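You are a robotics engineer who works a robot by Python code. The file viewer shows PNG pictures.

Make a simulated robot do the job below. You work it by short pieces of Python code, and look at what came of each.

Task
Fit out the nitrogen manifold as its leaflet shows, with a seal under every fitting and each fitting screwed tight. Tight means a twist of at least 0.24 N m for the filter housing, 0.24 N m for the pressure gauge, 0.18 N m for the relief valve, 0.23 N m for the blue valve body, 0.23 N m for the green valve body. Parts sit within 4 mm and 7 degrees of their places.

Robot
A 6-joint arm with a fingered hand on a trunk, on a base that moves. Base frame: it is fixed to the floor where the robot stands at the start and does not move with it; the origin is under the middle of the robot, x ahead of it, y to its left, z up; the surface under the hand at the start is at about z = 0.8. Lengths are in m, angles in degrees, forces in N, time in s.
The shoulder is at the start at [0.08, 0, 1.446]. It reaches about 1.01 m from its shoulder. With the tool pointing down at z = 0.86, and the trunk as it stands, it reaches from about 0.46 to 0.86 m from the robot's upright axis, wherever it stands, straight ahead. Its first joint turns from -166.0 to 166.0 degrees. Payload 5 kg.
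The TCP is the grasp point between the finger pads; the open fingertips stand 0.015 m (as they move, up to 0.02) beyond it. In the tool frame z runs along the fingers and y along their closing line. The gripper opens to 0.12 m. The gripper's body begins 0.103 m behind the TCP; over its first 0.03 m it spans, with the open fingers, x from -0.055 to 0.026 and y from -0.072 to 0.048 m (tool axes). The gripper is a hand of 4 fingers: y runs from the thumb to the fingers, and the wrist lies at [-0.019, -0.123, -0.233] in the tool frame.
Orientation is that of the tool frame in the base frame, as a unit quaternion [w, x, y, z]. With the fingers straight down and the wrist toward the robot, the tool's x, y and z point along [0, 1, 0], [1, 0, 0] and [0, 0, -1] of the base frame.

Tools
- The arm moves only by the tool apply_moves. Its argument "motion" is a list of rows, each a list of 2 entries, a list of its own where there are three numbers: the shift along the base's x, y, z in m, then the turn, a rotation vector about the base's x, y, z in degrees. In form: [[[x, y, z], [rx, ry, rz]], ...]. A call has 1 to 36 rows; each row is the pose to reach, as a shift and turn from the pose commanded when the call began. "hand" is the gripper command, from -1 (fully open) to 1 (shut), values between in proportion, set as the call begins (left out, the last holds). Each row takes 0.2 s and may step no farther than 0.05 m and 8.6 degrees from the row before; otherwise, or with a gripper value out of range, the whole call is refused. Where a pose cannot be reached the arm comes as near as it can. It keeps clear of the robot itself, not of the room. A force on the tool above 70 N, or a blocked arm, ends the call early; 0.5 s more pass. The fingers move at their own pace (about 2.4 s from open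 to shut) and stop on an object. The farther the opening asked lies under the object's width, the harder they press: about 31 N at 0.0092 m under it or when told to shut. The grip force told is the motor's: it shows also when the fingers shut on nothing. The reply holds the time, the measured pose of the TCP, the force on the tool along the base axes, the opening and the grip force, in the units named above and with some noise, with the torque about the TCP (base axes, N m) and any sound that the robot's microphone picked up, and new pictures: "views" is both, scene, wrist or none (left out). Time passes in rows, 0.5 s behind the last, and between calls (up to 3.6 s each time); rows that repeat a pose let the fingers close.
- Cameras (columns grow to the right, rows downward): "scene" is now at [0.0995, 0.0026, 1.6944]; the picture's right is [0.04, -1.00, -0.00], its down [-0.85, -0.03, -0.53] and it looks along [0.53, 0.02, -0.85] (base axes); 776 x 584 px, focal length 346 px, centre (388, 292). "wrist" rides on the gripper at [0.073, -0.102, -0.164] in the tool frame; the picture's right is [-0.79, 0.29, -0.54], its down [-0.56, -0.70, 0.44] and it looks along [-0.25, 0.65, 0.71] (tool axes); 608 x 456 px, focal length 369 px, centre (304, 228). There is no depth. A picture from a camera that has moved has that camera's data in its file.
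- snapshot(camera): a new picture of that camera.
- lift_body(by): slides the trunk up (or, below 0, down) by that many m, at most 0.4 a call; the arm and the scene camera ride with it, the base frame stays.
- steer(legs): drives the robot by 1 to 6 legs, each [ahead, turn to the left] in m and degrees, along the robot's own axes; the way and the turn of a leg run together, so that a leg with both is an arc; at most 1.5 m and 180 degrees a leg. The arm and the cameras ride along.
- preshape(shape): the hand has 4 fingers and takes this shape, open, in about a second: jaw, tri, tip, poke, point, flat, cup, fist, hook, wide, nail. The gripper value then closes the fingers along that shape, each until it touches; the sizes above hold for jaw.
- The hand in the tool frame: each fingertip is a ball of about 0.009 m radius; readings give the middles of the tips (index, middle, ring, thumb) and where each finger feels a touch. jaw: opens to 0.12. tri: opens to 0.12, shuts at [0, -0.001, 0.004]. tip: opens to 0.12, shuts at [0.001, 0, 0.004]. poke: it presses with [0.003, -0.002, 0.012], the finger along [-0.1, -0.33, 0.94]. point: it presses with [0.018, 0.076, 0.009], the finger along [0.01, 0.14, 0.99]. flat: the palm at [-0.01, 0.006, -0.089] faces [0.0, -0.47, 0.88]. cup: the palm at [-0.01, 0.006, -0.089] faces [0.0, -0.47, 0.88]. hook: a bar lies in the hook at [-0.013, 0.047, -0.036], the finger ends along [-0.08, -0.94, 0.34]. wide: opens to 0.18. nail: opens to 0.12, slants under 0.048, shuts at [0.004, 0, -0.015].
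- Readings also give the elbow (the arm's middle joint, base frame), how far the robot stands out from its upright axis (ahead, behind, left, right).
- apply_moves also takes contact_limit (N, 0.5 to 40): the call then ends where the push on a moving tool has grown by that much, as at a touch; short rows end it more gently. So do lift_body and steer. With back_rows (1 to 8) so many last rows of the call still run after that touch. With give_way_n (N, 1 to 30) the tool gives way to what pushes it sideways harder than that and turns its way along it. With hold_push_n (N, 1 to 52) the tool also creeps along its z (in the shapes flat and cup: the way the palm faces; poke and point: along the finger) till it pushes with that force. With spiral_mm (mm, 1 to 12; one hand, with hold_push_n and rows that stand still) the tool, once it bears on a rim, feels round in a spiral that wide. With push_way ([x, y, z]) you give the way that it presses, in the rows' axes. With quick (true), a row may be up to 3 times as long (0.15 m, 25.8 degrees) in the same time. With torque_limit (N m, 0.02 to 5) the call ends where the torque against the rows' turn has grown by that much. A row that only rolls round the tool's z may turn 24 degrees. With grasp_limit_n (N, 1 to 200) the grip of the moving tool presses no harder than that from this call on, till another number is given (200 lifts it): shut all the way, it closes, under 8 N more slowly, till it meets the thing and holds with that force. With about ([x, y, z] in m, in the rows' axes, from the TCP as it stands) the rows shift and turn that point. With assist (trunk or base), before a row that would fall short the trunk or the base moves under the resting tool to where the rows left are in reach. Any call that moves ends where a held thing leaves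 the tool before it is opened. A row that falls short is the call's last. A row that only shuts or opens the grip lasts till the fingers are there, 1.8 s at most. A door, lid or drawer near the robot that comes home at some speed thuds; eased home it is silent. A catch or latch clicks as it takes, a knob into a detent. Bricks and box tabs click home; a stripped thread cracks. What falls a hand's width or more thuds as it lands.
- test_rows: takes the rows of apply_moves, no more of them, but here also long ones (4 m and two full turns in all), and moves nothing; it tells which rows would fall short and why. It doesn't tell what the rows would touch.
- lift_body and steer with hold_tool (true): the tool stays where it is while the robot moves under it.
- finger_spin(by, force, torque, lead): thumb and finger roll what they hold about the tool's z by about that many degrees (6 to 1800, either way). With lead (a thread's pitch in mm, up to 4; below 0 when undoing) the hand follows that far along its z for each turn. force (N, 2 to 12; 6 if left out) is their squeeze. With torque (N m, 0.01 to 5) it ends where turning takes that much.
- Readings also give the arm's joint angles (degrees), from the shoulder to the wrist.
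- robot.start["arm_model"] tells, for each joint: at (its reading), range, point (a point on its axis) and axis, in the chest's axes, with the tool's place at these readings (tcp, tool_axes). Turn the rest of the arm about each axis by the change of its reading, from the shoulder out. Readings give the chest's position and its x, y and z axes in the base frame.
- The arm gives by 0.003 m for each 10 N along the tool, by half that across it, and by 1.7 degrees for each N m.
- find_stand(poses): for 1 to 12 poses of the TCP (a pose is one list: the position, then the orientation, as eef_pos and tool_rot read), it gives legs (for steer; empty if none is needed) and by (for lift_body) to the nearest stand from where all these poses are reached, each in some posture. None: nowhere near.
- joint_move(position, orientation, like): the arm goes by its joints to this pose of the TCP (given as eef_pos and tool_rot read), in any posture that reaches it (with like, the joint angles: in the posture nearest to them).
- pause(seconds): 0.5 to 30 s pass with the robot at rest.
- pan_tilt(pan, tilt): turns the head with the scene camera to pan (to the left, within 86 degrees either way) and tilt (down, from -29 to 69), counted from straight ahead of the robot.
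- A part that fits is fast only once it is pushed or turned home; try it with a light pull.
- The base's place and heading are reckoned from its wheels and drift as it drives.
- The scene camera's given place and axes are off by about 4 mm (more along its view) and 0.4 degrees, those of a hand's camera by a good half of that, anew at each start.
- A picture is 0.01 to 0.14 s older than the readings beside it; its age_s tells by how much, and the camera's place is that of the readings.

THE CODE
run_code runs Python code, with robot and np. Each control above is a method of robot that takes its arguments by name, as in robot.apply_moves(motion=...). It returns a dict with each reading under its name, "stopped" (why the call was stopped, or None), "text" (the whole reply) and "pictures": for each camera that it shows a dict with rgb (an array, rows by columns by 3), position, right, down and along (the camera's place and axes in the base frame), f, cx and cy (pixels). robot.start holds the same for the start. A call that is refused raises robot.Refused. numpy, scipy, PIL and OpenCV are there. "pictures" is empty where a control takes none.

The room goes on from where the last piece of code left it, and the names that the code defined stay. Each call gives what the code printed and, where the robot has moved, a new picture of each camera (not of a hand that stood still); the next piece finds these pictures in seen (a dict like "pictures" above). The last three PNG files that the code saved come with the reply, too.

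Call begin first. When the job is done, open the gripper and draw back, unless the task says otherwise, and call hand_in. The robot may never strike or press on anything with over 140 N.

Request:
begin()

```text
The code runs in /workdir/runs/start0.
time_s: 0.0
eef_pos: [0.6622, -0.2667, 1.0878]
tool_rot: [0.0, 0.707, 0.707, 0.0]
contact_force: [-1.7, -0.3, -0.1]
wrist_torque: [0.01, -0.02, 0.0]
opening: 0.1194
finger_force: 0.1
shape: jaw
fingertips: [[0.0073, 0.0679, 0.0043], [-0.0146, 0.0687, 0.0046], [-0.0363, 0.0693, 0.0008], [0.0002, -0.0692, 0.0019]]
joint angles: [31.9, 33.8, 0.0, 96.8, 18.7, -97.5, -23.9]
elbow: [0.2996, -0.1348, 1.1302]
trunk travel left (down, up): [-0.725, 0.115]
robot x, y, heading: [-0.0001, -0.005, 0.1]
stands out: [0.755, 0.296, 0.338, 0.338]
chest position: [0.0008, 0.0004, 1.4451]
chest axes: [[1.0, 0.0, -0.0001], [0.0, 1.0, 0.0001], [0.0001, -0.0001, 1.0]]
head pan, tilt: [2.3, 58.2]
at 0 s; pictures: scene, wrist
```

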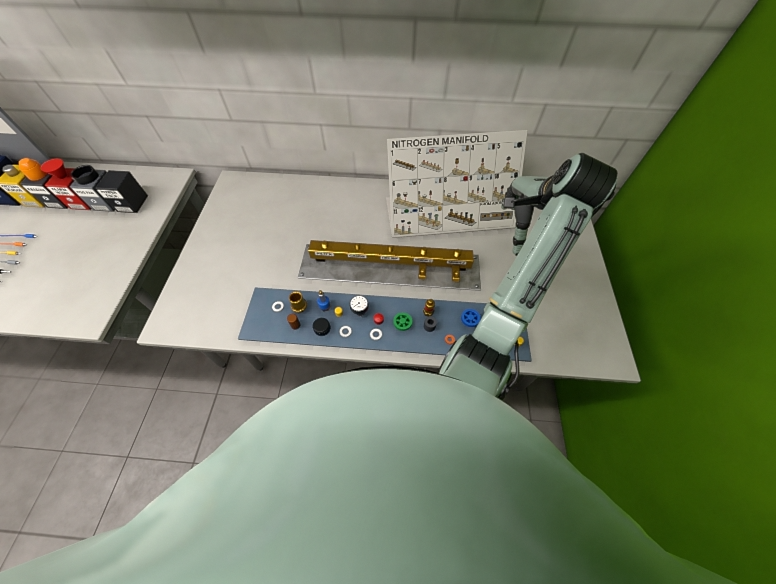

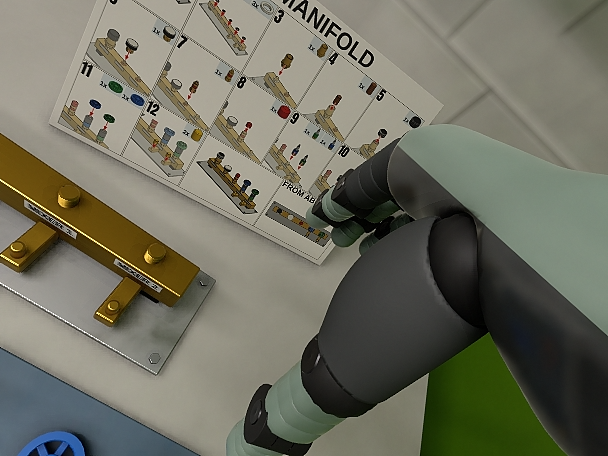

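```python
import numpy as np, cv2, json
from PIL import Image
s=robot.start
print(s.keys())
for k,v in s.items():
    if k not in('pictures','text'): print(k,v)
for k,p in s['pictures'].items():
    print(k,{a:b for a,b in p.items() if a!='rgb'})
def crop(p,box,sc,name):
    im=Image.fromarray(p['rgb'] if isinstance(p,dict) else p).crop(box)
    im=im.resize((int(im.width*sc),int(im.height*sc)),Image.BICUBIC); im.save(name)
crop(s['pictures']['scene'],(230,220,550,380),4,'a.png')
crop(s['pictures']['scene'],(375,120,540,245),7,'b.png')
```

```text
dict_keys(['stopped', 'text', 'time_s', 'eef_pos', 'tool_rot', 'contact_force', 'wrist_torque', 'opening', 'finger_force', 'shape', 'fingertips', 'joint angles', 'elbow', 'trunk travel left (down, up)', 'robot x, y, heading', 'stands out', 'chest position', 'chest axes', 'head pan, tilt', 'pictures', 'arm_model'])
stopped None
time_s 0.0
eef_pos [0.6622, -0.2667, 1.0878]
tool_rot [0.0, 0.707, 0.707, 0.0]
contact_force [-1.7, -0.3, -0.1]
wrist_torque [0.01, -0.02, 0.0]
opening 0.1194
finger_force 0.1
shape jaw
fingertips [[0.0073, 0.0679, 0.0043], [-0.0146, 0.0687, 0.0046], [-0.0363, 0.0693, 0.0008], [0.0002, -0.0692, 0.0019]]
joint angles [31.9, 33.8, 0.0, 96.8, 18.7, -97.5, -23.9]
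elbow [0.2996, -0.1348, 1.1302]
trunk travel left (down, up) [-0.725, 0.115]
robot x, y, heading [-0.0001, -0.005, 0.1]
stands out [0.755, 0.296, 0.338, 0.338]
chest position [0.0008, 0.0004, 1.4451]
chest axes [[1.0, 0.0, -0.0001], [0.0, 1.0, 0.0001], [0.0001, -0.0001, 1.0]]
head pan, tilt [2.3, 58.2]
arm_model {'at': [31.88, 33.76, 0.0, 96.78, 18.69, -97.51, -23.89], 'range': [[-164.0, 164.0], [-66.0, 124.0], [0.0, 0.0], [2.0, 147.0], [-164.0, 164.0], [-115.0, 115.0], [-172.0, 172.0]], 'point': [[0.0799, 0.0002, 0.1051], [0.0799, 0.0001, 0.0001], [0.1375, -0.0357, -0.1015], [0.2993, -0.1363, -0.3169], [0.3909, -0.1933, -0.2756], [0.54, -0.286, -0.1254], [0.5822, -0.286, -0.1813]], 'axis': [[0.0001, -0.0001, -1.0], [-0.5281, -0.8492, 0.0], [0.0, 0.0, 0.0], [-0.5281, -0.8492, 0.0], [0.6453, -0.4013, 0.65], [-0.3234, -0.9144, -0.2434], [0.6018, -0.0002, -0.7986]], 'slides': [False, False, False, False, False, False, False], 'tcp': [0.663, -0.2666, -0.3584], 'tool_axes': [[0.0, 1.0, -0.0003], [1.0, 0.0, 0.0], [0.0, -0.0003, -1.0]]}
scene {'position': array([0.0995, 0.0026, 1.6944]), 'right': array([ 4.000e-02, -9.992e-01, -1.000e-04]), 'down': array([-0.8489, -0.0339, -0.5274]), 'along': array([ 0.527 ,  0.0212, -0.8496]), 'f': 346.5, 'cx': 388.0, 'cy': 292.0, 'age_s': 0.038}
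wrist {'position': array([ 0.5617, -0.193 ,  1.2506]), 'right': array([ 0.2895, -0.7886,  0.5424]), 'down': array([-0.7   , -0.561 , -0.4419]), 'along': array([ 0.6528, -0.2517, -0.7145]), 'f': 369.3, 'cx': 304.0, 'cy': 228.0, 'age_s': 0.053}
at 0 s; pictures: a.png, b.png
```

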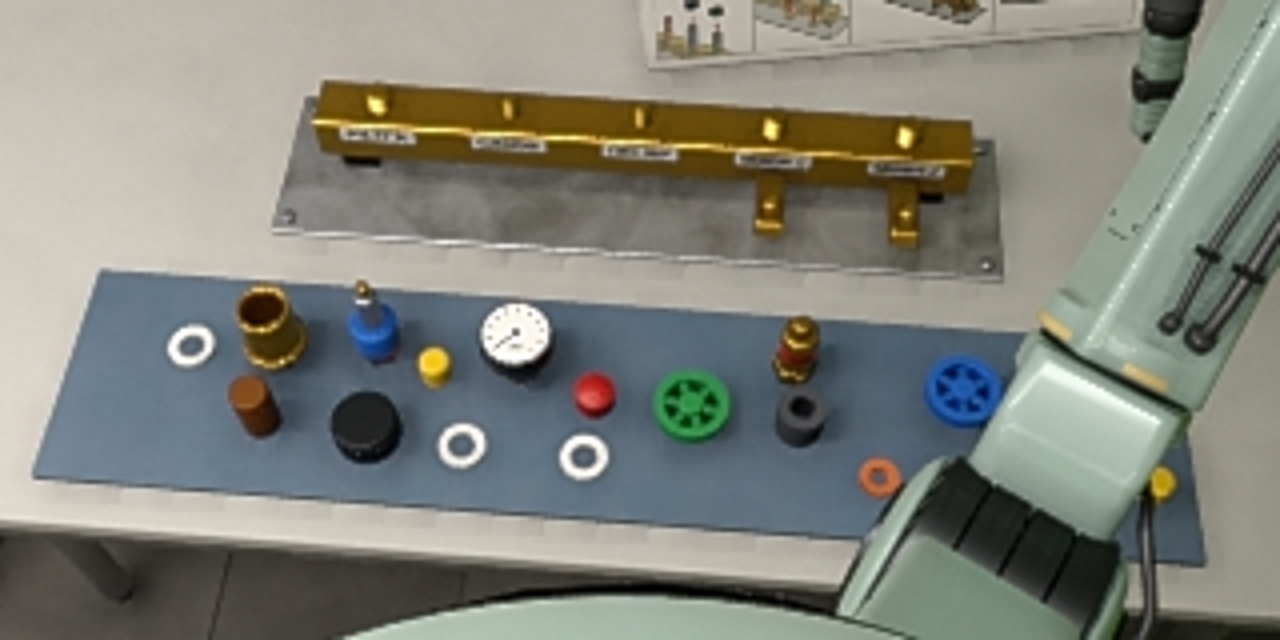

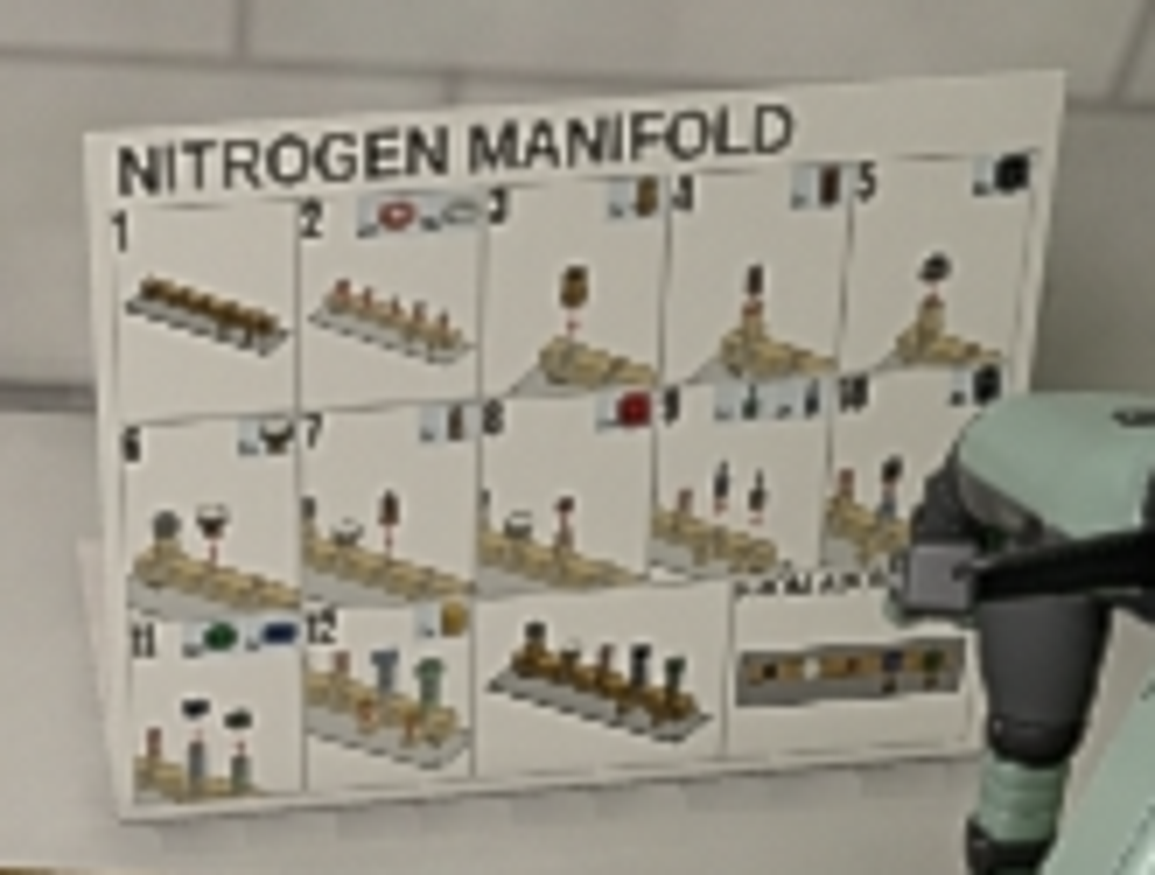

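```python
helpers='''
import numpy as np, cv2, json, pickle
from PIL import Image, ImageDraw
from scipy.spatial.transform import Rotation as Rot
np.set_printoptions(precision=4,suppress=True,linewidth=160)
def q2R(q): return Rot.from_quat([q[1],q[2],q[3],q[0]]).as_matrix()
def R2q(R):
    q=Rot.from_matrix(R).as_quat(); return [float(q[3]),float(q[0]),float(q[1]),float(q[2])]
def rv(v): return Rot.from_rotvec(np.radians(v)).as_matrix()
def Rz(a): return rv([0,0,a])
R0=np.array([[0,1,0],[1,0,0],[0,0,-1.]])
def ray(p,u,v):
    d=np.array(p['along'])+np.array(p['right'])*(u-p['cx'])/p['f']+np.array(p['down'])*(v-p['cy'])/p['f']
    return d/np.linalg.norm(d)
def onz(p,u,v,z):
    d=ray(p,u,v); o=np.array(p['position']); return o+d*(z-o[2])/d[2]
def proj(p,X):
    d=np.asarray(X)-np.array(p['position']); zz=d@np.array(p['along'])
    return np.stack([p['cx']+p['f']*(d@np.array(p['right']))/zz,p['cy']+p['f']*(d@np.array(p['down']))/zz],-1)
def tri(obs):
    A=np.zeros((3,3));b=np.zeros(3)
    for p,u,v in obs:
        d=ray(p,u,v);M=np.eye(3)-np.outer(d,d);A+=M;b+=M@np.array(p['position'])
    X=np.linalg.solve(A,b); return X,[proj(p,X)-[u,v] for p,u,v in obs]
def crop(p,box,sc,name):
    im=Image.fromarray(p['rgb'] if isinstance(p,dict) else p).crop(box)
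    im=im.resize((int(im.width*sc),int(im.height*sc)),Image.BICUBIC); im.save(name)
'''
open('h1.py','w').write(helpers); exec(helpers)
sp=s['pictures']['scene']; wp=s['pictures']['wrist']
print('leaf BL',onz(sp,392.3,237.2,0.8),onz(wp,49,124,0.8))
print(tri([(sp,392.3,237.2),(wp,49,124)]))
print('leaf TR',tri([(sp,527,130),(wp,443,105)]))
print('leaf BR',onz(wp,321,265,0.8))
print('stud5',tri([(sp,456.6,252.3),(wp,156,250)]))
print('stud4',tri([(sp,423.2,250.6),(wp,69,193)]))
print('screw',tri([(sp,476.5,286.2),(wp,154,358)]))
for n,(u,v) in dict(w1=(191,345),housing=(272,345),blue=(378,350),y1=(434,372),gauge=(520,365),red=(594,400),gw=(691,408),relief=(795,370),bw=(964,395),elem=(259,422),cap=(367,435),w2=(462,445),w3=(583,456),sleeve=(799,425),o1=(879,478),y2=(1160,490)).items():
    print(n,onz(sp,230+u/4,220+v/4,0.803))
```

```text
leaf BL [0.872  0.0191 0.8   ] [0.8654 0.0176 0.8   ]
(array([0.8671, 0.0183, 0.8019]), [array([0.2079, 0.7578]), array([ 0.5682, -2.0125])])
leaf TR (array([ 1.093 , -0.384 ,  1.0567]), [array([0.6724, 0.0925]), array([-1.0194, -0.9698])])
leaf BR [ 0.9277 -0.4044  0.8   ]
stud5 (array([ 0.7613, -0.1795,  0.8665]), [array([0.3341, 0.355 ]), array([-0.271, -1.362])])
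stud4 (array([ 0.7644, -0.078 ,  0.8664]), [array([0.1143, 0.229 ]), array([ 0.0636, -0.7892])])
screw (array([ 0.6787, -0.2439,  0.8106]), [array([0.3769, 0.1298]), array([-0.6737, -0.8843])])
w1 [0.5899 0.3481 0.803 ]
housing [0.5923 0.2884 0.803 ]
blue [0.5913 0.2096 0.803 ]
y1 [0.5746 0.1663 0.803 ]
gauge [0.5829 0.1041 0.803 ]
red [0.5564 0.0484 0.803 ]
gw [ 0.5527 -0.0216  0.803 ]
relief [ 0.5868 -0.0969  0.803 ]
bw [ 0.5711 -0.2184  0.803 ]
elem [0.5292 0.2865 0.803 ]
cap [0.5221 0.208  0.803 ]
w2 [0.517  0.1398 0.803 ]
w3 [0.512  0.0537 0.803 ]
sleeve [ 0.5423 -0.0988  0.803 ]
o1 [ 0.5034 -0.1536  0.803 ]
y2 [ 0.5022 -0.348   0.803 ]
at 0 s; pictures: none, as the robot has not moved
```

```python
h2='''
class S: pass
st=S(); st.last=robot.start; st.p=np.array(robot.start['eef_pos']); st.R=q2R(robot.start['tool_rot']); st.log=[]
def meas(r=None):
    r=r or st.last; return np.array(r['eef_pos']),q2R(r['tool_rot'])
def brief(r):
    p,R=meas(r)
    print('t=%.1f'%r['time_s'],'p',p,'dR',Rot.from_matrix(R@R0.T).as_rotvec(degrees=True).round(1),'F',r['contact_force'],'T',r['wrist_torque'],'open',r['opening'],'ff',r['finger_force'],'stop:',r['stopped'])
    for l in r['text'].split('\\n'):
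        k=l.split(':')[0]
        if k not in ('time_s','eef_pos','tool_rot','contact_force','wrist_torque','opening','finger_force','shape','fingertips','joint angles','elbow','trunk travel left (down, up)','robot x, y, heading','stands out','chest position','chest axes','head pan, tilt') and l.strip() and not l.startswith('at '): print('   |',l)
def upd(r,resync=False,quiet=False):
    st.last=r; st.log.append({k:v for k,v in r.items() if k!='pictures'})
    if resync or r['stopped']: st.p,st.R=meas(r)
    if not quiet or r['stopped']: brief(r)
    return r
def mkrows(ways,step=0.04,ang=7.0):
    rows=[];p0,R0_=st.p,st.R
    pa,Ra=p0,R0_
    for p,R in ways:
        p=np.array(p,float)
        w=Rot.from_matrix(R@Ra.T).as_rotvec(degrees=True)
        n=max(1,int(np.ceil(max(np.linalg.norm(p-pa)/step,np.linalg.norm(w)/ang)-1e-9)))
        for i in range(1,n+1):
            pi=pa+(p-pa)*i/n; Ri=rv(w*i/n)@Ra
            rows.append((pi,Ri))
        pa,Ra=p,R
    return rows
def rel(rows):
    return [[(p-st.p).tolist(),Rot.from_matrix(R@st.R.T).as_rotvec(degrees=True).tolist()] for p,R in rows]
def path(ways,step=0.04,ang=7.0,hold=0,quiet=False,**kw):
    rows=mkrows(ways,step,ang); rows+= [rows[-1]]*hold
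    while rows:
        ch,rows=rows[:36],rows[36:]
        r=robot.apply_moves(motion=rel(ch),**kw)
        st.p,st.R=ch[-1]
        upd(r,resync=('hold_push_n' in kw or 'give_way_n' in kw),quiet=quiet or bool(rows))
        if r['stopped']: break
    return r
def go(p=None,R=None,**kw):
    return path([(st.p if p is None else p, st.R if R is None else R)],**kw)
def test(ways):
    r=robot.test_rows(motion=rel([(np.array(p,float),R) for p,R in ways])); return r['text']
pics={}
def snap(name,cam='wrist'):
    r=robot.snapshot(camera=cam); p=r['pictures'][cam]; p['tcp']=meas(); pics[name]=p; return p
'''
open('h2.py','w').write(h2); exec(h2)
p0,Rt=meas()
CAMp=Rt.T@(wp['position']-p0); CAMR=Rt.T@np.stack([wp['right'],wp['down'],wp['along']],1)
print(CAMp,CAMR)
def tool_for_cam(cpos,target,up=(0,0,1),roll=0):
    a=np.array(target,float)-cpos;a/=np.linalg.norm(a)
    r=np.cross(a,up);r/=np.linalg.norm(r);d=np.cross(a,r)
    C=np.stack([r,d,a],1)@Rz(roll)
    R=C@CAMR.T
    return np.array(cpos)-R@CAMp,R
for roll in (0,-20,-30):
    p,R=tool_for_cam(np.array([0.73,-0.16,1.14]),(0.98,-0.2,0.9),roll=roll)
    print(roll,p,R[:,2],Rot.from_matrix(R@R0.T).as_rotvec(degrees=True)); print(test([(p,R)]))
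```

```text
[ 0.0737 -0.1005 -0.1628] [[-0.7886 -0.561  -0.2517]
 [ 0.2895 -0.7     0.6528]
 [-0.5424  0.4419  0.7145]]
0 [ 0.8447 -0.1772  0.9709] [ 0.2975  0.5017 -0.8123] [ 34.1514 -11.2497 -24.0551]
every row is in reach
fingertips at the last pose, as now bent (base frame): [[0.91, -0.199, 0.976], [0.904, -0.215, 0.962], [0.896, -0.234, 0.954], [0.784, -0.146, 0.965]]
-20 [ 0.8438 -0.1921  0.9725] [ 0.1606  0.3374 -0.9276] [20.5788 -7.6921 -9.774 ]
every row is in reach
fingertips at the last pose, as now bent (base frame): [[0.913, -0.196, 0.978], [0.911, -0.216, 0.969], [0.907, -0.238, 0.966], [0.778, -0.178, 0.963]]
-30 [ 0.8448 -0.1992  0.9747] [ 0.1071  0.2348 -0.9661] [13.7514 -5.8851 -2.6804]
every row is in reach
fingertips at the last pose, as now bent (base frame): [[0.914, -0.195, 0.979], [0.914, -0.216, 0.973], [0.913, -0.238, 0.972], [0.777, -0.195, 0.966]]
at 0 s; pictures: scene, wrist
```

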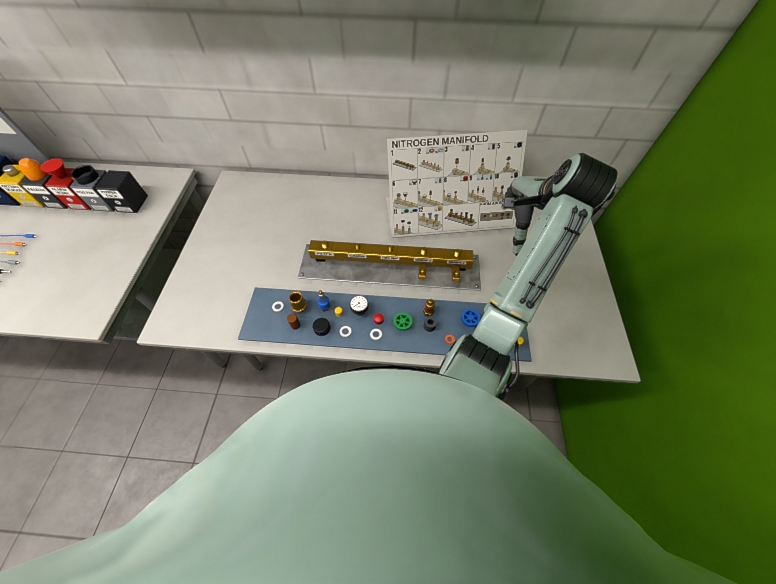

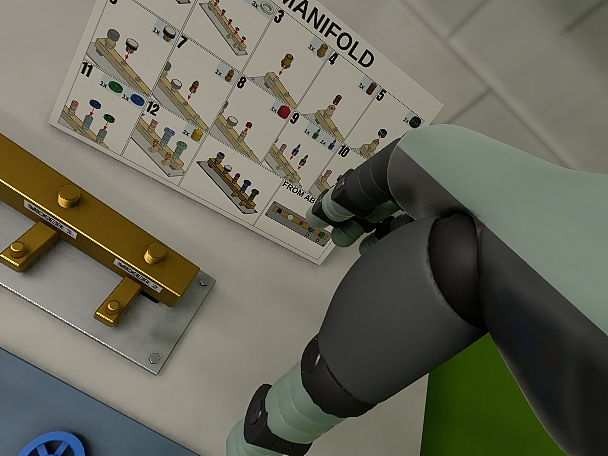

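```python
LB=np.array([0.867,0.018,0.801]);RB=np.array([0.925,-0.404,0.801]);RT=np.array([1.093,-0.384,1.057])
ex=(RB-LB);W=np.linalg.norm(ex);ex/=W; ey=RT-RB; ey-=ex*(ey@ex);H=np.linalg.norm(ey);ey/=H; nl=np.cross(ex,ey);print(W,H,nl)
def rect(p,O,ex,ey,x0,x1,y0,y1,res):
    xs=np.arange(x0,x1,res);ys=np.arange(y1,y0,-res)
    X=O+xs[None,:,None]*ex+ys[:,None,None]*ey
    uv=proj(p,X).astype(np.float32)
    return cv2.remap(p['rgb'],uv[...,0]-0.5,uv[...,1]-0.5,cv2.INTER_CUBIC)
p,R=tool_for_cam(np.array([0.73,-0.16,1.14]),(0.98,-0.2,0.9),roll=-20)
go(p+[0,0,0.02],R)
a=snap('leaf1')
Image.fromarray(rect(a,LB,ex,ey,-0.01,W+0.01,-0.01,H+0.01,0.0003)).save('a.png')
```

```text
0.4259671348824931 0.30683974421820664 [-0.8265 -0.1136  0.5513]
t=1.7 p [ 0.8438 -0.1914  0.9932] dR [20.7 -7.3 -9.7] F [-0.2, 0.4, -0.3] T [-0.01, -0.03, 0.01] open 0.12 ff 0.1 stop: None
   | joints allow a turn about the tool's z of: [80.0, -20.0]
at 2 s; pictures: scene, wrist, a.png
```

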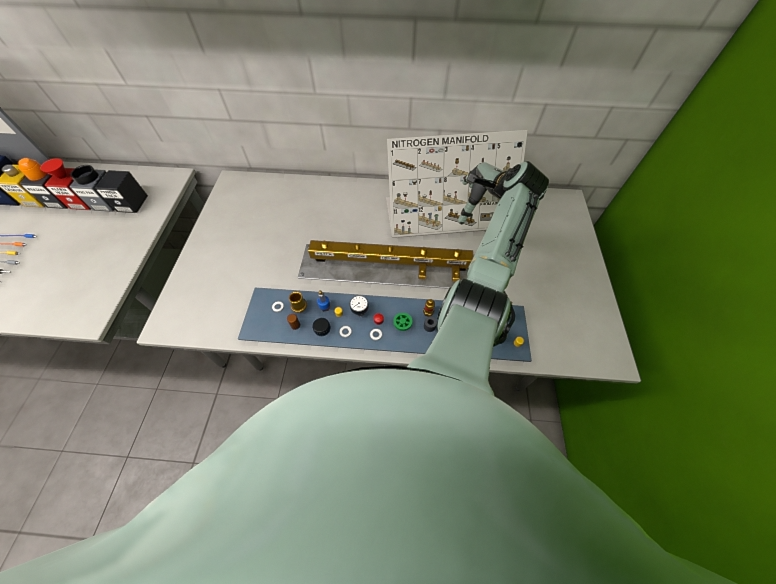

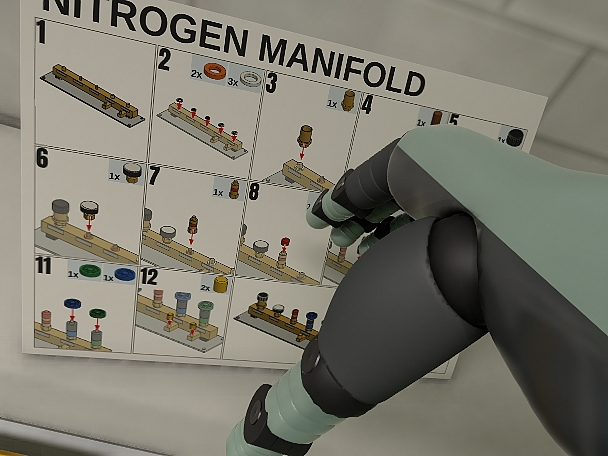

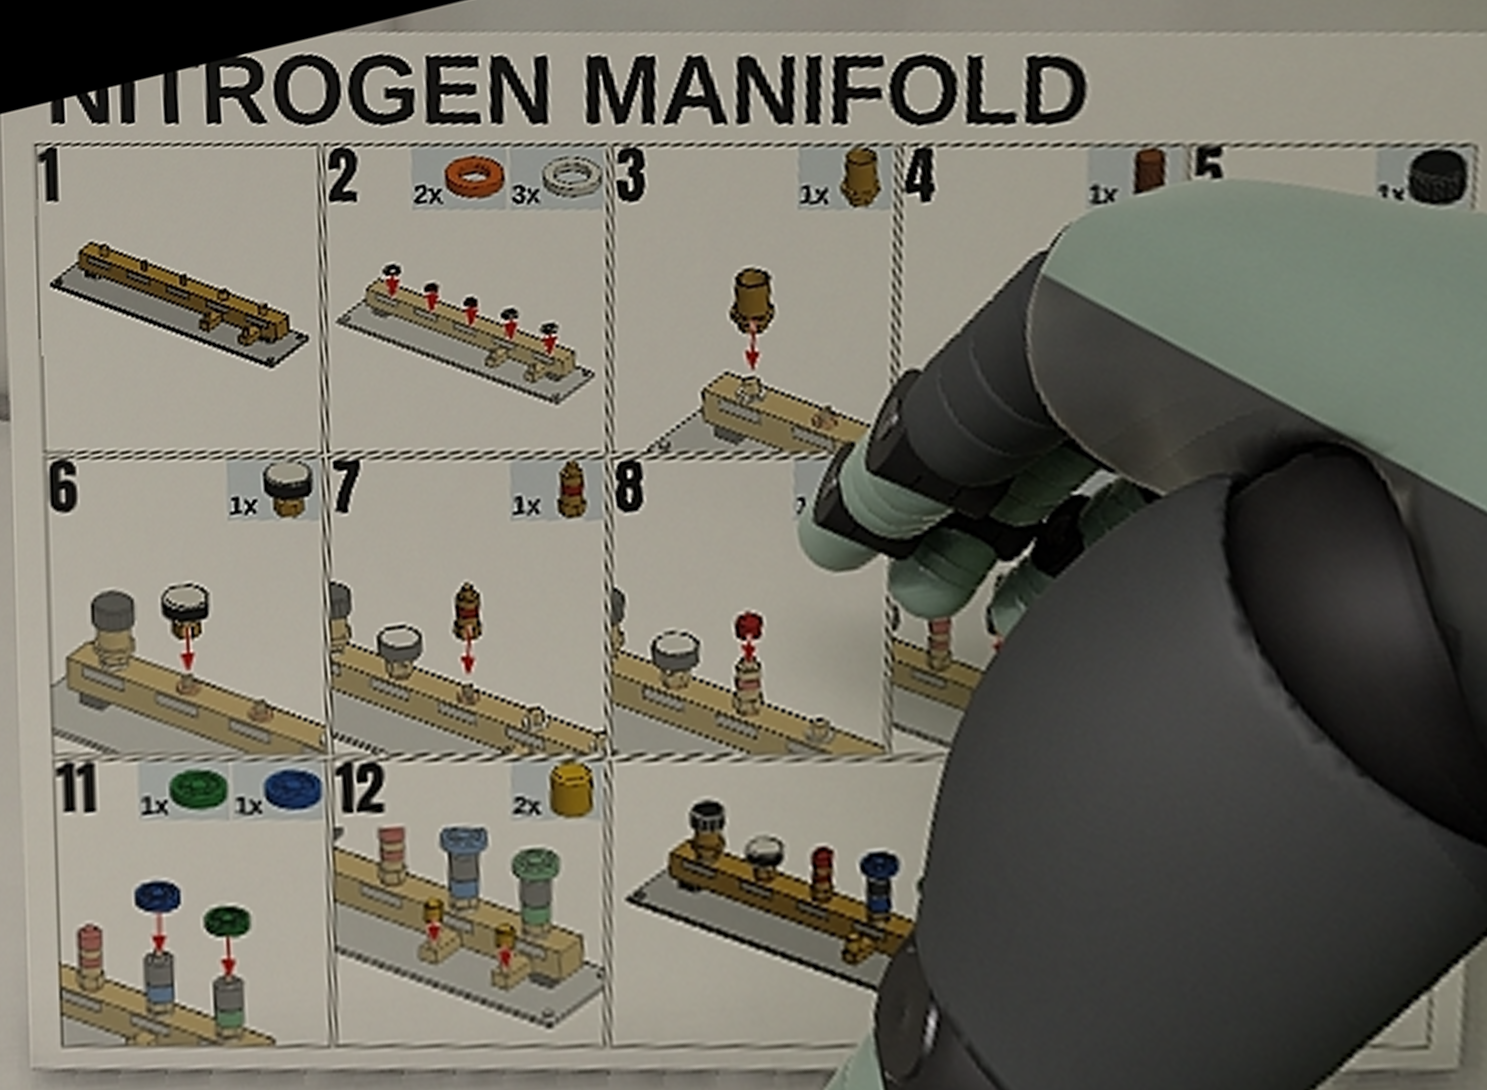

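```python
p,R=tool_for_cam(np.array([0.76,-0.36,1.14]),(1.0,-0.42,0.88),roll=-20)
print(p,(p-LB)@nl,test([(p,R)]))
go(p,R)
a=snap('leaf2')
Image.fromarray(rect(a,LB,ex,ey,0.15,W+0.01,-0.01,H-0.02,0.00025)).save('a.png')
```

```text
[ 0.8621 -0.3996  0.9667] 0.1428095926699755 would fall short: row 1 (row 1: the arm is stretched; short by 0.121 m and 3.0 degrees; no clear posture reaches the last pose from here; it does with the base 0.2 m ahead and 0.0 to the left; with assist the robot looks for a place from which the rows are in reach)
fingertips at the last pose, as now bent (base frame): [[0.931, -0.41, 0.969], [0.927, -0.43, 0.96], [0.921, -0.451, 0.957], [0.796, -0.38, 0.961]]
t=2.9 p [ 0.8501 -0.2776  0.9822] dR [ 20.9  -6.9 -12.1] F [-0.6, -0.4, 0.8] T [0.02, -0.01, 0.0] open 0.12 ff 0.1 stop: None
   | out of reach, approached as far as the arm can: row 3 (row 3: the arm is stretched; short by 0.018 m and 0.0 degrees)
   | joints allow a turn about the tool's z of: [0.0, 0.0]
at 3 s; pictures: scene, wrist, a.png
```

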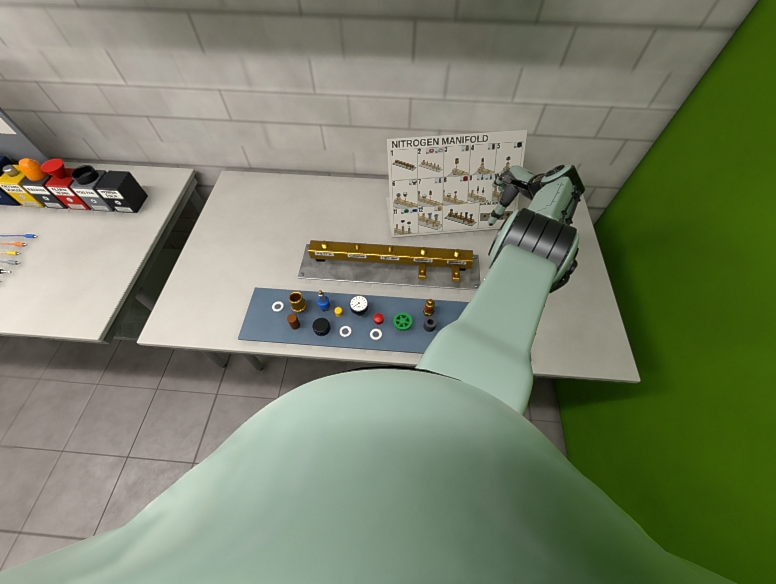

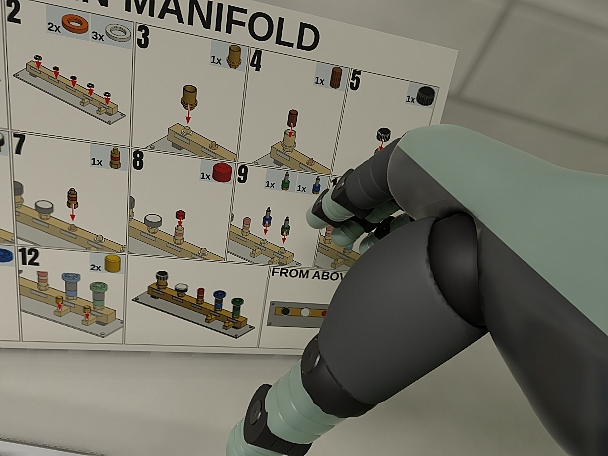

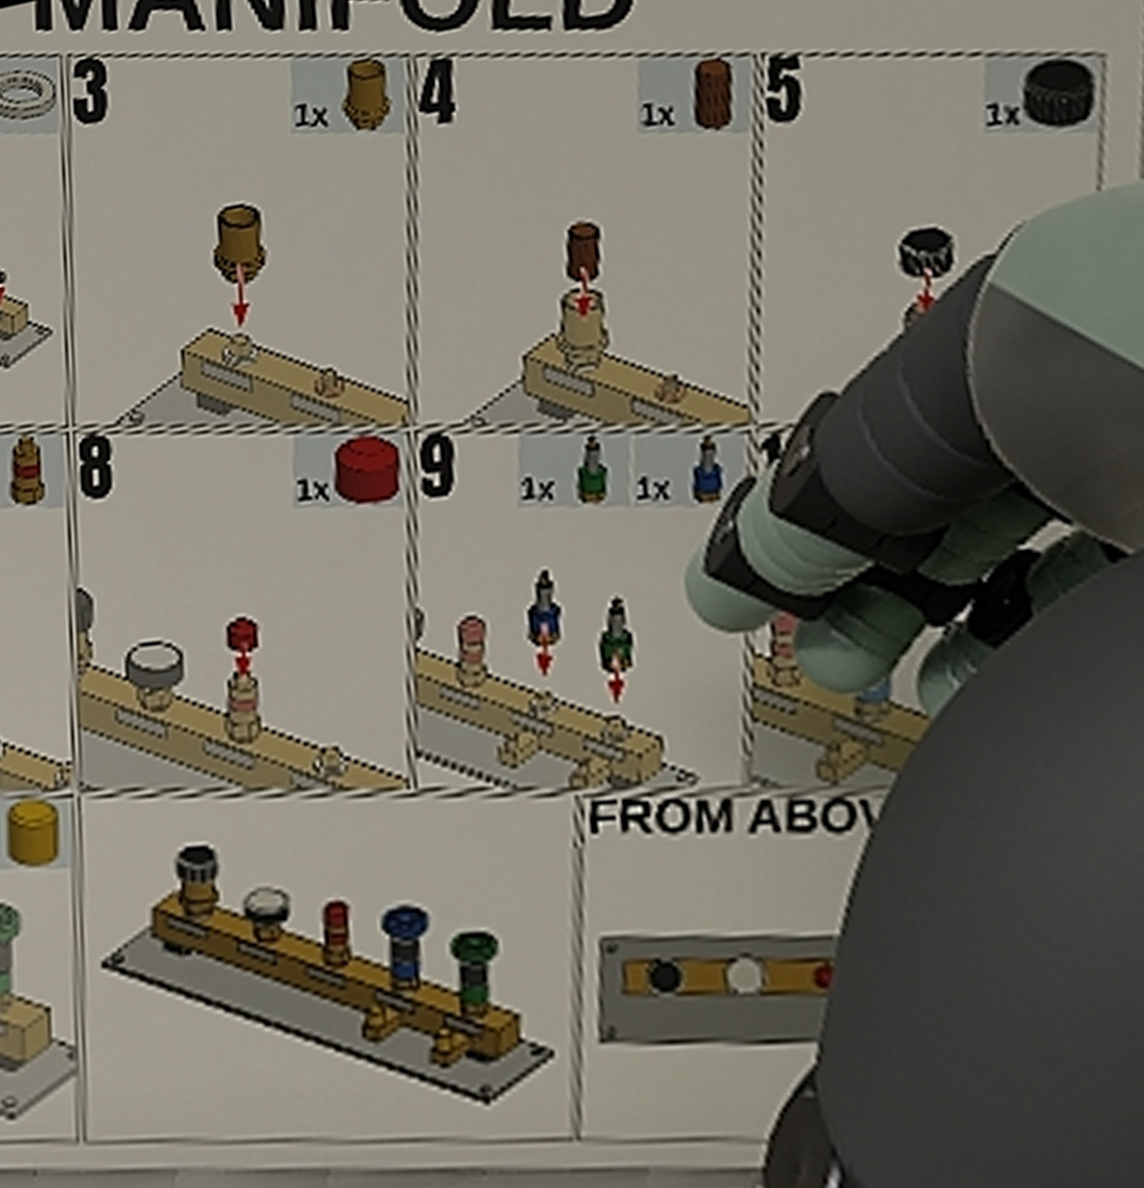

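```python
h3='''
from scipy.optimize import least_squares
AM=robot.start['arm_model']
_pt=np.array(AM['point']);_ax=np.array(AM['axis']);_at=np.array(AM['at']);_rg=np.array(AM['range'])
JI=[0,1,3,4,5,6]
def fk(q,chest=None,full=False):
    chest=np.array(st.last['chest position'] if chest is None else chest)
    CA=np.array(st.last['chest axes']).T
    R=np.eye(3);t=np.zeros(3);pts=[]
    for i in range(7):
        pts.append(R@_pt[i]+t)
        if i==2: continue
        Ri=rv(_ax[i]/np.linalg.norm(_ax[i])*(q[i]-_at[i])); ti=_pt[i]-Ri@_pt[i]
        t=R@ti+t;R=R@Ri
    p=CA@(R@np.array(AM['tcp'])+t)+chest; Rt=CA@R@np.array(AM['tool_axes']).T
    if full: return p,Rt,np.array(pts)@CA.T+chest
    return p,Rt
def ik(p,R,q0=None,chest=None):
    q0=np.array(st.last['joint angles'] if q0 is None else q0,float)
    def f(x):
        q=q0.copy();q[JI]=x; pp,RR=fk(q,chest)
        return np.r_[(pp-p)*1000,Rot.from_matrix(RR@R.T).as_rotvec(degrees=True)*4]
    x0=np.clip(q0[JI],_rg[JI,0]+0.01,_rg[JI,1]-0.01)
    o=least_squares(f,x0,bounds=(_rg[JI,0],_rg[JI,1]),max_nfev=40)
    q=q0.copy();q[JI]=o.x
    return q,np.linalg.norm(o.fun)
def upd(r,resync=False,quiet=False):
    st.last=r; st.log.append({k:v for k,v in r.items() if k!='pictures'})
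    if 'out of reach' in r['text'] and not r['stopped']: r['stopped']='out of reach'
    if resync or r['stopped']: st.p,st.R=meas(r)
    if not quiet or r['stopped']: brief(r)
    return r
'''
open('h3.py','w').write(h3); exec(h3)
st.p,st.R=meas()
print(st.last['joint angles'],st.last['chest position'],fk(st.last['joint angles']),meas())
print(st.last['text'])
for ch in (1.445,1.35,1.55):
  for P in ([0.52,0.2,0.81],[0.59,0.35,0.81],[0.5,-0.35,0.81],[0.55,0,0.81],[0.77,0.22,0.88],[0.765,0,0.88],[0.76,-0.18,0.88],[0.76,-0.18,0.98]):
    out=[]
    for yaw in range(-120,121,15):
        q,e=ik(np.array(P),Rz(yaw)@R0,q0=[0,30,0,90,0,-90,0],chest=[0,0,ch])
        if e<1: out.append(yaw)
    q,e=ik(np.array(P),R0,q0=[0,30,0,90,0,-90,0],chest=[0,0,ch])
    print(ch,P,out,q.round(0),round(e,1),'elbow',fk(q,[0,0,ch],True)[2][3])
```

```text
[29.5, 64.3, 0.0, 11.3, 41.1, -45.3, -31.7] [0.001, -0.0012, 1.4454] (array([ 0.8518, -0.2775,  0.9823]), array([[ 0.1811,  0.9714,  0.1535],
       [ 0.9131, -0.224 ,  0.3406],
       [ 0.3652,  0.0785, -0.9276]])) (array([ 0.8501, -0.2776,  0.9822]), array([[ 0.1828,  0.971 ,  0.1539],
       [ 0.9125, -0.2259,  0.341 ],
       [ 0.3659,  0.0781, -0.9274]]))
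time_s: 2.9
eef_pos: [0.8501, -0.2776, 0.9822]
tool_rot: [-0.086, 0.764, 0.616, 0.17]
contact_force: [-0.6, -0.4, 0.8]
wrist_torque: [0.02, -0.01, 0.0]
opening: 0.12
finger_force: 0.1
shape: jaw
fingertips: [[0.0073, 0.0679, 0.0043], [-0.0146, 0.0687, 0.0046], [-0.0363, 0.0693, 0.0008], [-0.0003, -0.07, 0.0033]]
joint angles: [29.5, 64.3, 0.0, 11.3, 41.1, -45.3, -31.7]
elbow: [0.4171, -0.1917, 1.3028]
out of reach, approached as far as the arm can: row 3 (row 3: the arm is stretched; short by 0.018 m and 0.0 degrees)
joints allow a turn about the tool's z of: [0.0, 0.0]
trunk travel left (down, up): [-0.725, 0.115]
robot x, y, heading: [-0.0001, -0.005, 0.1]
stands out: [0.935, 0.296, 0.338, 0.409]
chest position: [0.001, -0.0012, 1.4454]
chest axes: [[1.0, 0.0001, 0.0001], [-0.0001, 1.0, 0.0005], [-0.0001, -0.0005, 1.0]]
head pan, tilt: [2.3, 58.2]
1.445 [0.52, 0.2, 0.81] [-105, -90, -75, -60, -45, -30, -15, 0, 15, 30, 45, 60, 75, 90, 105, 120] [-30.  -2.   0. 100. -19. -66.  33.] 0.0 elbow [0.0997 0.0115 1.0368]
1.445 [0.59, 0.35, 0.81] [-60, -45, -30, -15, 0, 15, 30, 45, 60, 75, 90, 105] [-40.  19.   0.  73. -26. -64.  46.] 0.0 elbow [0.2077 0.1093 1.0723]
1.445 [0.5, -0.35, 0.81] [-120, -105, -90, -75, -60, -45, -30, -15, 0, 15, 30, 45, 60, 75] [ 51.  13.   0.  80.  30. -71. -55.] 0.0 elbow [ 0.163  -0.103   1.0582]
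1.445 [0.55, 0, 0.81] [-120, -105, -90, -75, -60, -45, -30, -15, 0, 15, 30, 45, 60, 75, 90, 105, 120] [  3.  -5.   0. 102.   2. -61.  -4.] 0.0 elbow [0.0855 0.     1.0362]
1.445 [0.77, 0.22, 0.88] [-45, -30, -15, 0, 15, 30, 45, 60] [-19.  34.   0.  60. -14. -59.  23.] 0.0 elbow [0.3248 0.0867 1.1292]
1.445 [0.765, 0, 0.88] [-75, -60, -45, -30, -15, 0, 15, 30, 45, 60] [  2.  27.   0.  71.   1. -62.  -2.] 0.0 elbow [ 0.3004 -0.0075  1.1007]
1.445 [0.76, -0.18, 0.88] [-90, -75, -60, -45, -30, -15, 0, 15, 30, 45] [ 20.  32.   0.  63.  13. -60. -23.] 0.0 elbow [ 0.3151 -0.084   1.1213]
1.445 [0.76, -0.18, 0.98] [-105, -90, -75, -60, -45, -30, -15, 0, 15, 30, 45, 60] [ 20.  34.   0.  77.  12. -76. -19.] 0.0 elbow [ 0.3247 -0.0875  1.1295]
1.35 [0.52, 0.2, 0.81] [-60, -45, -30, -15, 0, 15, 30, 45, 60, 75, 90, 105, 120] [-30.  -0.   0. 114. -18. -81.  27.] 0.0 elbow [0.1126 0.0189 0.9429]
1.35 [0.59, 0.35, 0.81] [-90, -75, -60, -45, -30, -15, 0, 15, 30, 45, 60, 75, 90, 105, 120] [-40.  20.   0.  88. -24. -78.  39.] 0.0 elbow [0.2113 0.1123 0.9794]
1.35 [0.5, -0.35, 0.81] [-120, -105, -90, -75, -60, -45, -30, -15, 0, 15, 30, 45, 60, 75] [ 51.  15.   0.  95.  28. -85. -48.] 0.0 elbow [ 0.1682 -0.1096  0.9662]
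1.35 [0.55, 0, 0.81] [-90, -75, -60, -45, -30, -15, 0, 15, 30, 45, 60, 75, 90] [  3.  -2.   0. 116.   2. -77.  -3.] 0.0 elbow [ 0.1008 -0.0009  0.9417]
1.35 [0.77, 0.22, 0.88] [-60, -45, -30, -15, 0, 15, 30, 45, 60, 75] [-19.  35.   0.  73. -12. -74.  19.] 0.0 elbow [0.3318 0.0892 1.0405]
1.35 [0.765, 0, 0.88] [-105, -90, -75, -60, -45, -30, -15, 0, 15, 30, 45, 60, 75] [  2.  30.   0.  84.   1. -76.  -2.] 0.0 elbow [ 0.3144 -0.0079  1.0152]
1.35 [0.76, -0.18, 0.88] [-105, -90, -75, -60, -45, -30, -15, 0, 15, 30, 45, 60] [ 20.  34.   0.  76.  12. -75. -19.] 0.0 elbow [ 0.3238 -0.0871  1.0336]
1.35 [0.76, -0.18, 0.98] [-120, -105, -90, -75, -60, -45, -30, -15, 0, 15, 30, 45, 60, 75] [ 20.  39.   0.  84.  12. -88. -16.] 0.0 elbow [ 0.3498 -0.0964  1.0584]
1.55 [0.52, 0.2, 0.81] [-90, -75, -60, -45, -30, -15, 0, 15, 30, 45, 60, 75, 90, 105, 120] [-30.  -0.   0.  80. -23. -49.  40.] 0.0 elbow [0.1126 0.0188 1.1429]
1.55 [0.59, 0.35, 0.81] [-15, 0, 15, 30, 45, 60, 75] [-40.  24.   0.  46. -33. -45.  59.] 0.0 elbow [0.2338 0.1315 1.1947]
1.55 [0.5, -0.35, 0.81] [-120, -105, -90, -75, -60, -45, -30, -15, 0, 15, 30] [ 51.  17.   0.  57.  35. -55. -67.] 0.0 elbow [ 0.1788 -0.1227  1.1728]
1.55 [0.55, 0, 0.81] [-120, -105, -90, -75, -60, -45, -30, -15, 0, 15, 30, 45, 60, 75, 90, 105] [  3.  -3.   0.  82.   3. -43.  -5.] 0.0 elbow [ 0.1    -0.0008  1.1417]
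1.55 [0.77, 0.22, 0.88] [0, 15, 30] [-19.  41.   0.  28. -20. -36.  32.] 0.0 elbow [0.3599 0.0991 1.2689]
1.55 [0.765, 0, 0.88] [-45, -30, -15, 0, 15, 30] [  2.  30.   0.  49.   2. -42.  -3.] 0.0 elbow [ 0.3161 -0.008   1.2164]
1.55 [0.76, -0.18, 0.88] [-60, -45, -30, -15, 0, 15] [ 20.  38.   0.  35.  19. -39. -31.] 0.0 elbow [ 0.3423 -0.0938  1.2508]
1.55 [0.76, -0.18, 0.98] [-90, -75, -60, -45, -30, -15, 0, 15, 30, 45] [ 20.  32.   0.  62.  14. -60. -23.] 0.0 elbow [ 0.3152 -0.0841  1.2264]
at 3 s; pictures: none, as the robot has not moved
```

```python
go([0.78,-0.27,1.05],R0)
r=upd(robot.lift_body(by=-0.08,hold_tool=True),resync=True)
for c,t in (([0.74,-0.26,1.12],(0.97,-0.42,0.82)),([0.75,-0.24,1.12],(0.95,-0.40,0.84))):
  for roll in (-20,-35,-50):
    p,R=tool_for_cam(np.array(c),t,roll=roll)
    q,e=ik(p,R); print(c,roll,p,(p-LB)@nl,q.round(0),round(e,1))
```

```text
t=4.7 p [ 0.7807 -0.2728  1.0508] dR [-0.5 -0.3 -0.2] F [0.0, 0.8, 0.4] T [-0.03, -0.03, 0.0] open 0.12 ff 0.0 stop: None
   | joints allow a turn about the tool's z of: [100.0, -40.0]
t=6.5 p [ 0.7813 -0.2745  1.0528] dR [-0.3  0.   0. ] F [0.3, -0.2, -0.3] T [0.02, 0.0, 0.01] open 0.12 ff 0.1 stop: None
[0.74, -0.26, 1.12] -20 [ 0.8201 -0.3324  0.9457] 0.15833527958715304 [ 30.  47.   0.  55.  14. -60.  11.] 0.0
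[0.74, -0.26, 1.12] -35 [ 0.8173 -0.3427  0.9491] 0.16367404725170467 [ 30.  52.   0.  48.  13. -63.  -3.] 0.0
[0.74, -0.26, 1.12] -50 [ 0.8169 -0.3527  0.9541] 0.1679223572761143 [ 29.  58.   0.  40.  11. -63. -16.] 0.0
[0.75, -0.24, 1.12] -20 [ 0.8237 -0.3164  0.9446] 0.152970989133084 [ 28.  46.   0.  58.  10. -61.  18.] 0.0
[0.75, -0.24, 1.12] -35 [ 0.8202 -0.3266  0.9479] 0.1588109702309688 [ 28.  50.   0.  52.   9. -64.   4.] 0.0
[0.75, -0.24, 1.12] -50 [ 0.8192 -0.3366  0.9529] 0.16354593532043193 [ 27.  56.   0.  44.   7. -65. -10.] 0.0
at 7 s; pictures: scene, wrist
```

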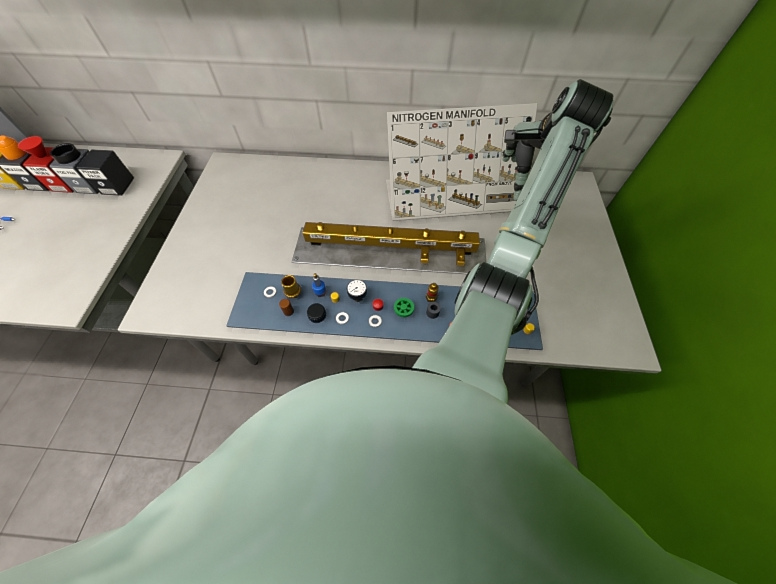

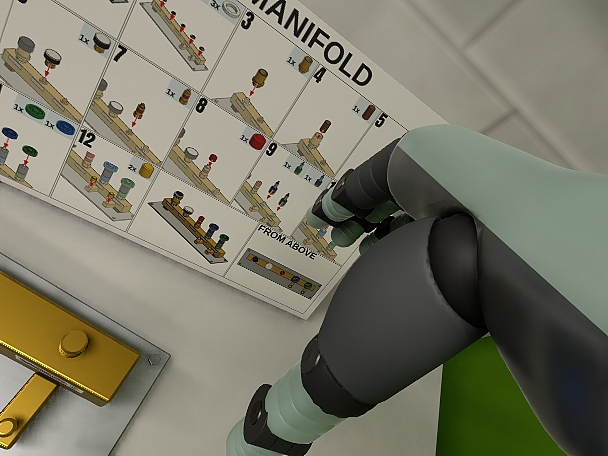

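```python
p,R=tool_for_cam(np.array([0.79,-0.28,1.11]),(0.97,-0.46,0.86),roll=-20)
q,e=ik(p,R); print(p,(p-LB)@nl,q.round(0),round(e,1))
if e<1:
    go(p,R)
    a=snap('leaf3')
    Image.fromarray(rect(a,LB,ex,ey,0.2,W+0.01,-0.01,H-0.02,0.00025)).save('a.png')
```

```text
[ 0.8613 -0.3706  0.9405] 0.12574796390809523 [ 29.  56.   0.  36.   6. -46.  22.] 0.0
t=8.6 p [ 0.8621 -0.3695  0.937 ] dR [ 18.  -13.  -45.4] F [0.1, 0.3, 0.2] T [-0.03, -0.01, 0.03] open 0.12 ff 0.1 stop: None
   | joints allow a turn about the tool's z of: [30.0, -20.0]
at 9 s; pictures: scene, wrist, a.png
```

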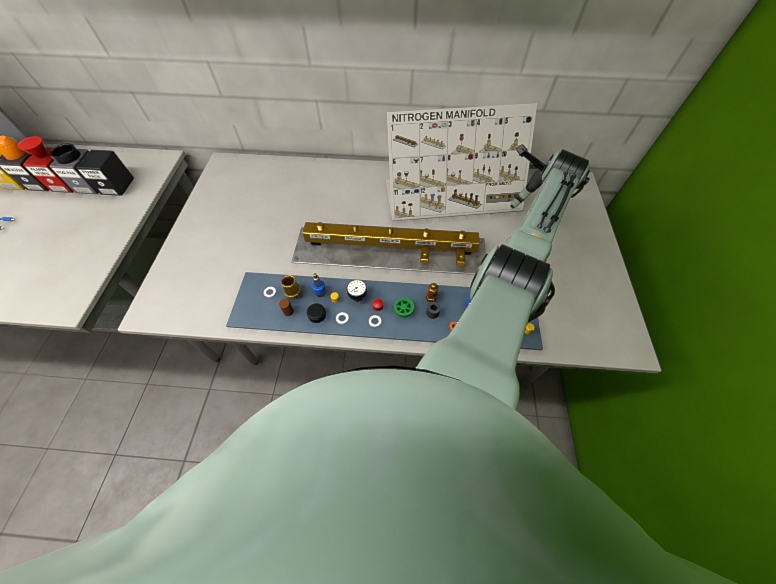

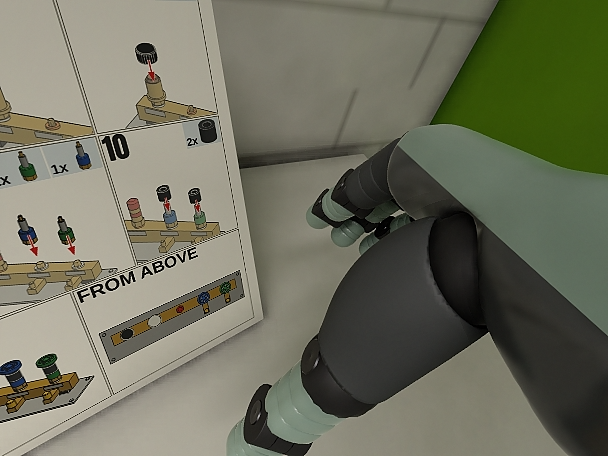

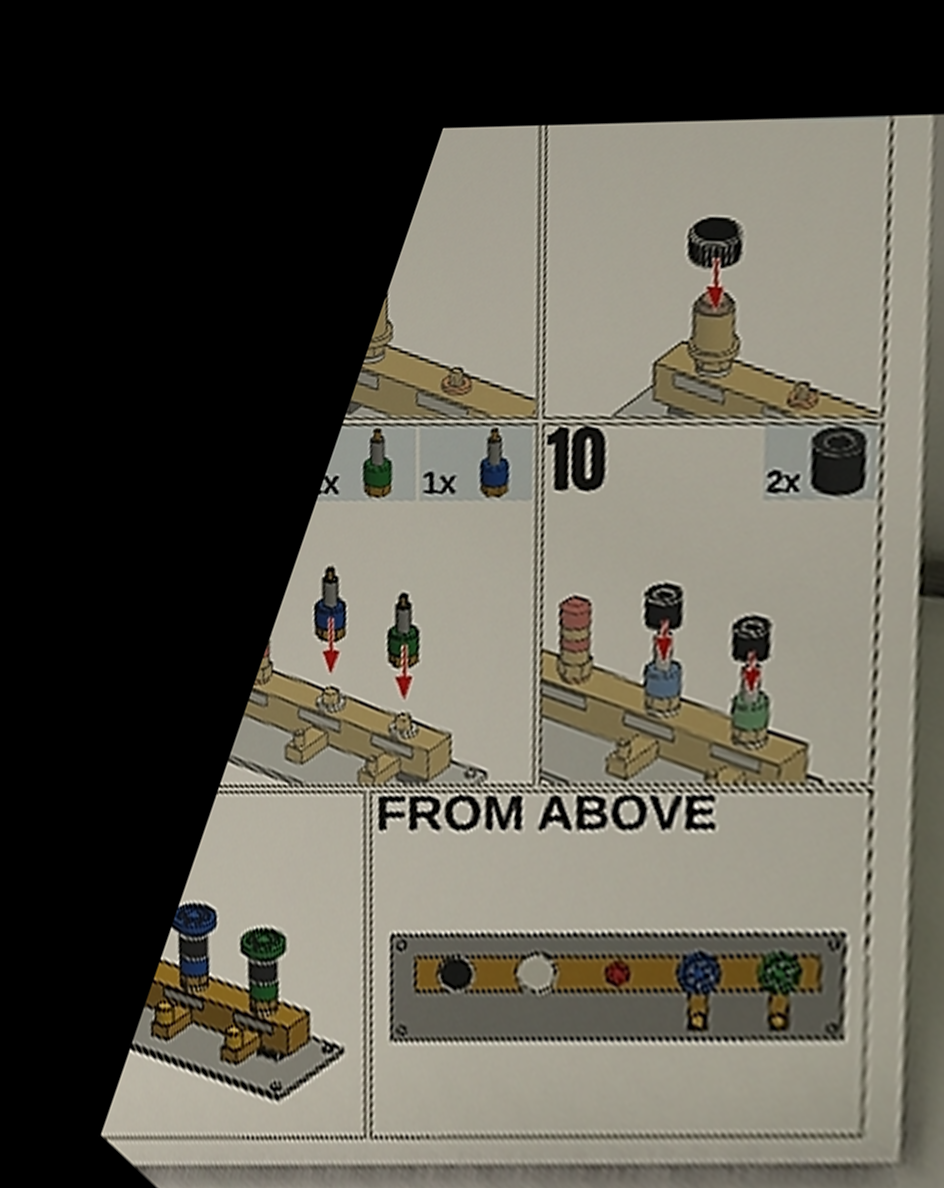

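```python
go([0.78,-0.3,1.03],R0)
for i,y in enumerate((-0.28,-0.14,0.0,0.14)):
    P=np.array([0.70,y,0.99]); q,e=ik(P,R0); print(q.round(0),round(e,1))
    go(P,R0,hold=2,quiet=True); a=snap('m%d'%i)
im=np.vstack([np.hstack([pics['m0']['rgb'],pics['m1']['rgb']]),np.hstack([pics['m2']['rgb'],pics['m3']['rgb']])])
Image.fromarray(im).save('a.png')
for y in (-0.4,-0.25,-0.1,0.05,0.2,0.3):
    q,e=ik(np.array([0.52,y,0.96]),R0); print(y,q.round(0),round(e,1))
```

```text
t=10.7 p [ 0.7803 -0.3005  1.0281] dR [0.  0.2 0. ] F [0.8, -0.9, 0.7] T [0.02, -0.03, -0.01] open 0.12 ff 0.0 stop: None
   | joints allow a turn about the tool's z of: [100.0, -40.0]
[ 31.  37.   0.  87.  18. -91. -25.] 0.0
[ 18.  30.   0. 100.  11. -94. -14.] 0.0
[  2.  27.   0. 106.   1. -96.  -2.] 0.0
[-14.  29.   0. 102.  -8. -95.  10.] 0.0
-0.4 [  53.   28.    0.   97.   29. -100.  -41.] 0.0
-0.25 [  40.   15.    0.  119.   23. -103.  -28.] 0.0
-0.1 [  20.    6.    0.  132.   12. -103.  -14.] 0.0
0.05 [  -6.    4.    0.  135.   -4. -102.    4.] 0.0
0.2 [ -30.   10.    0.  127.  -18. -103.   20.] 0.0
0.3 [ -42.   16.    0.  117.  -24. -103.   29.] 0.0
at 16 s; pictures: scene, wrist, a.png
```

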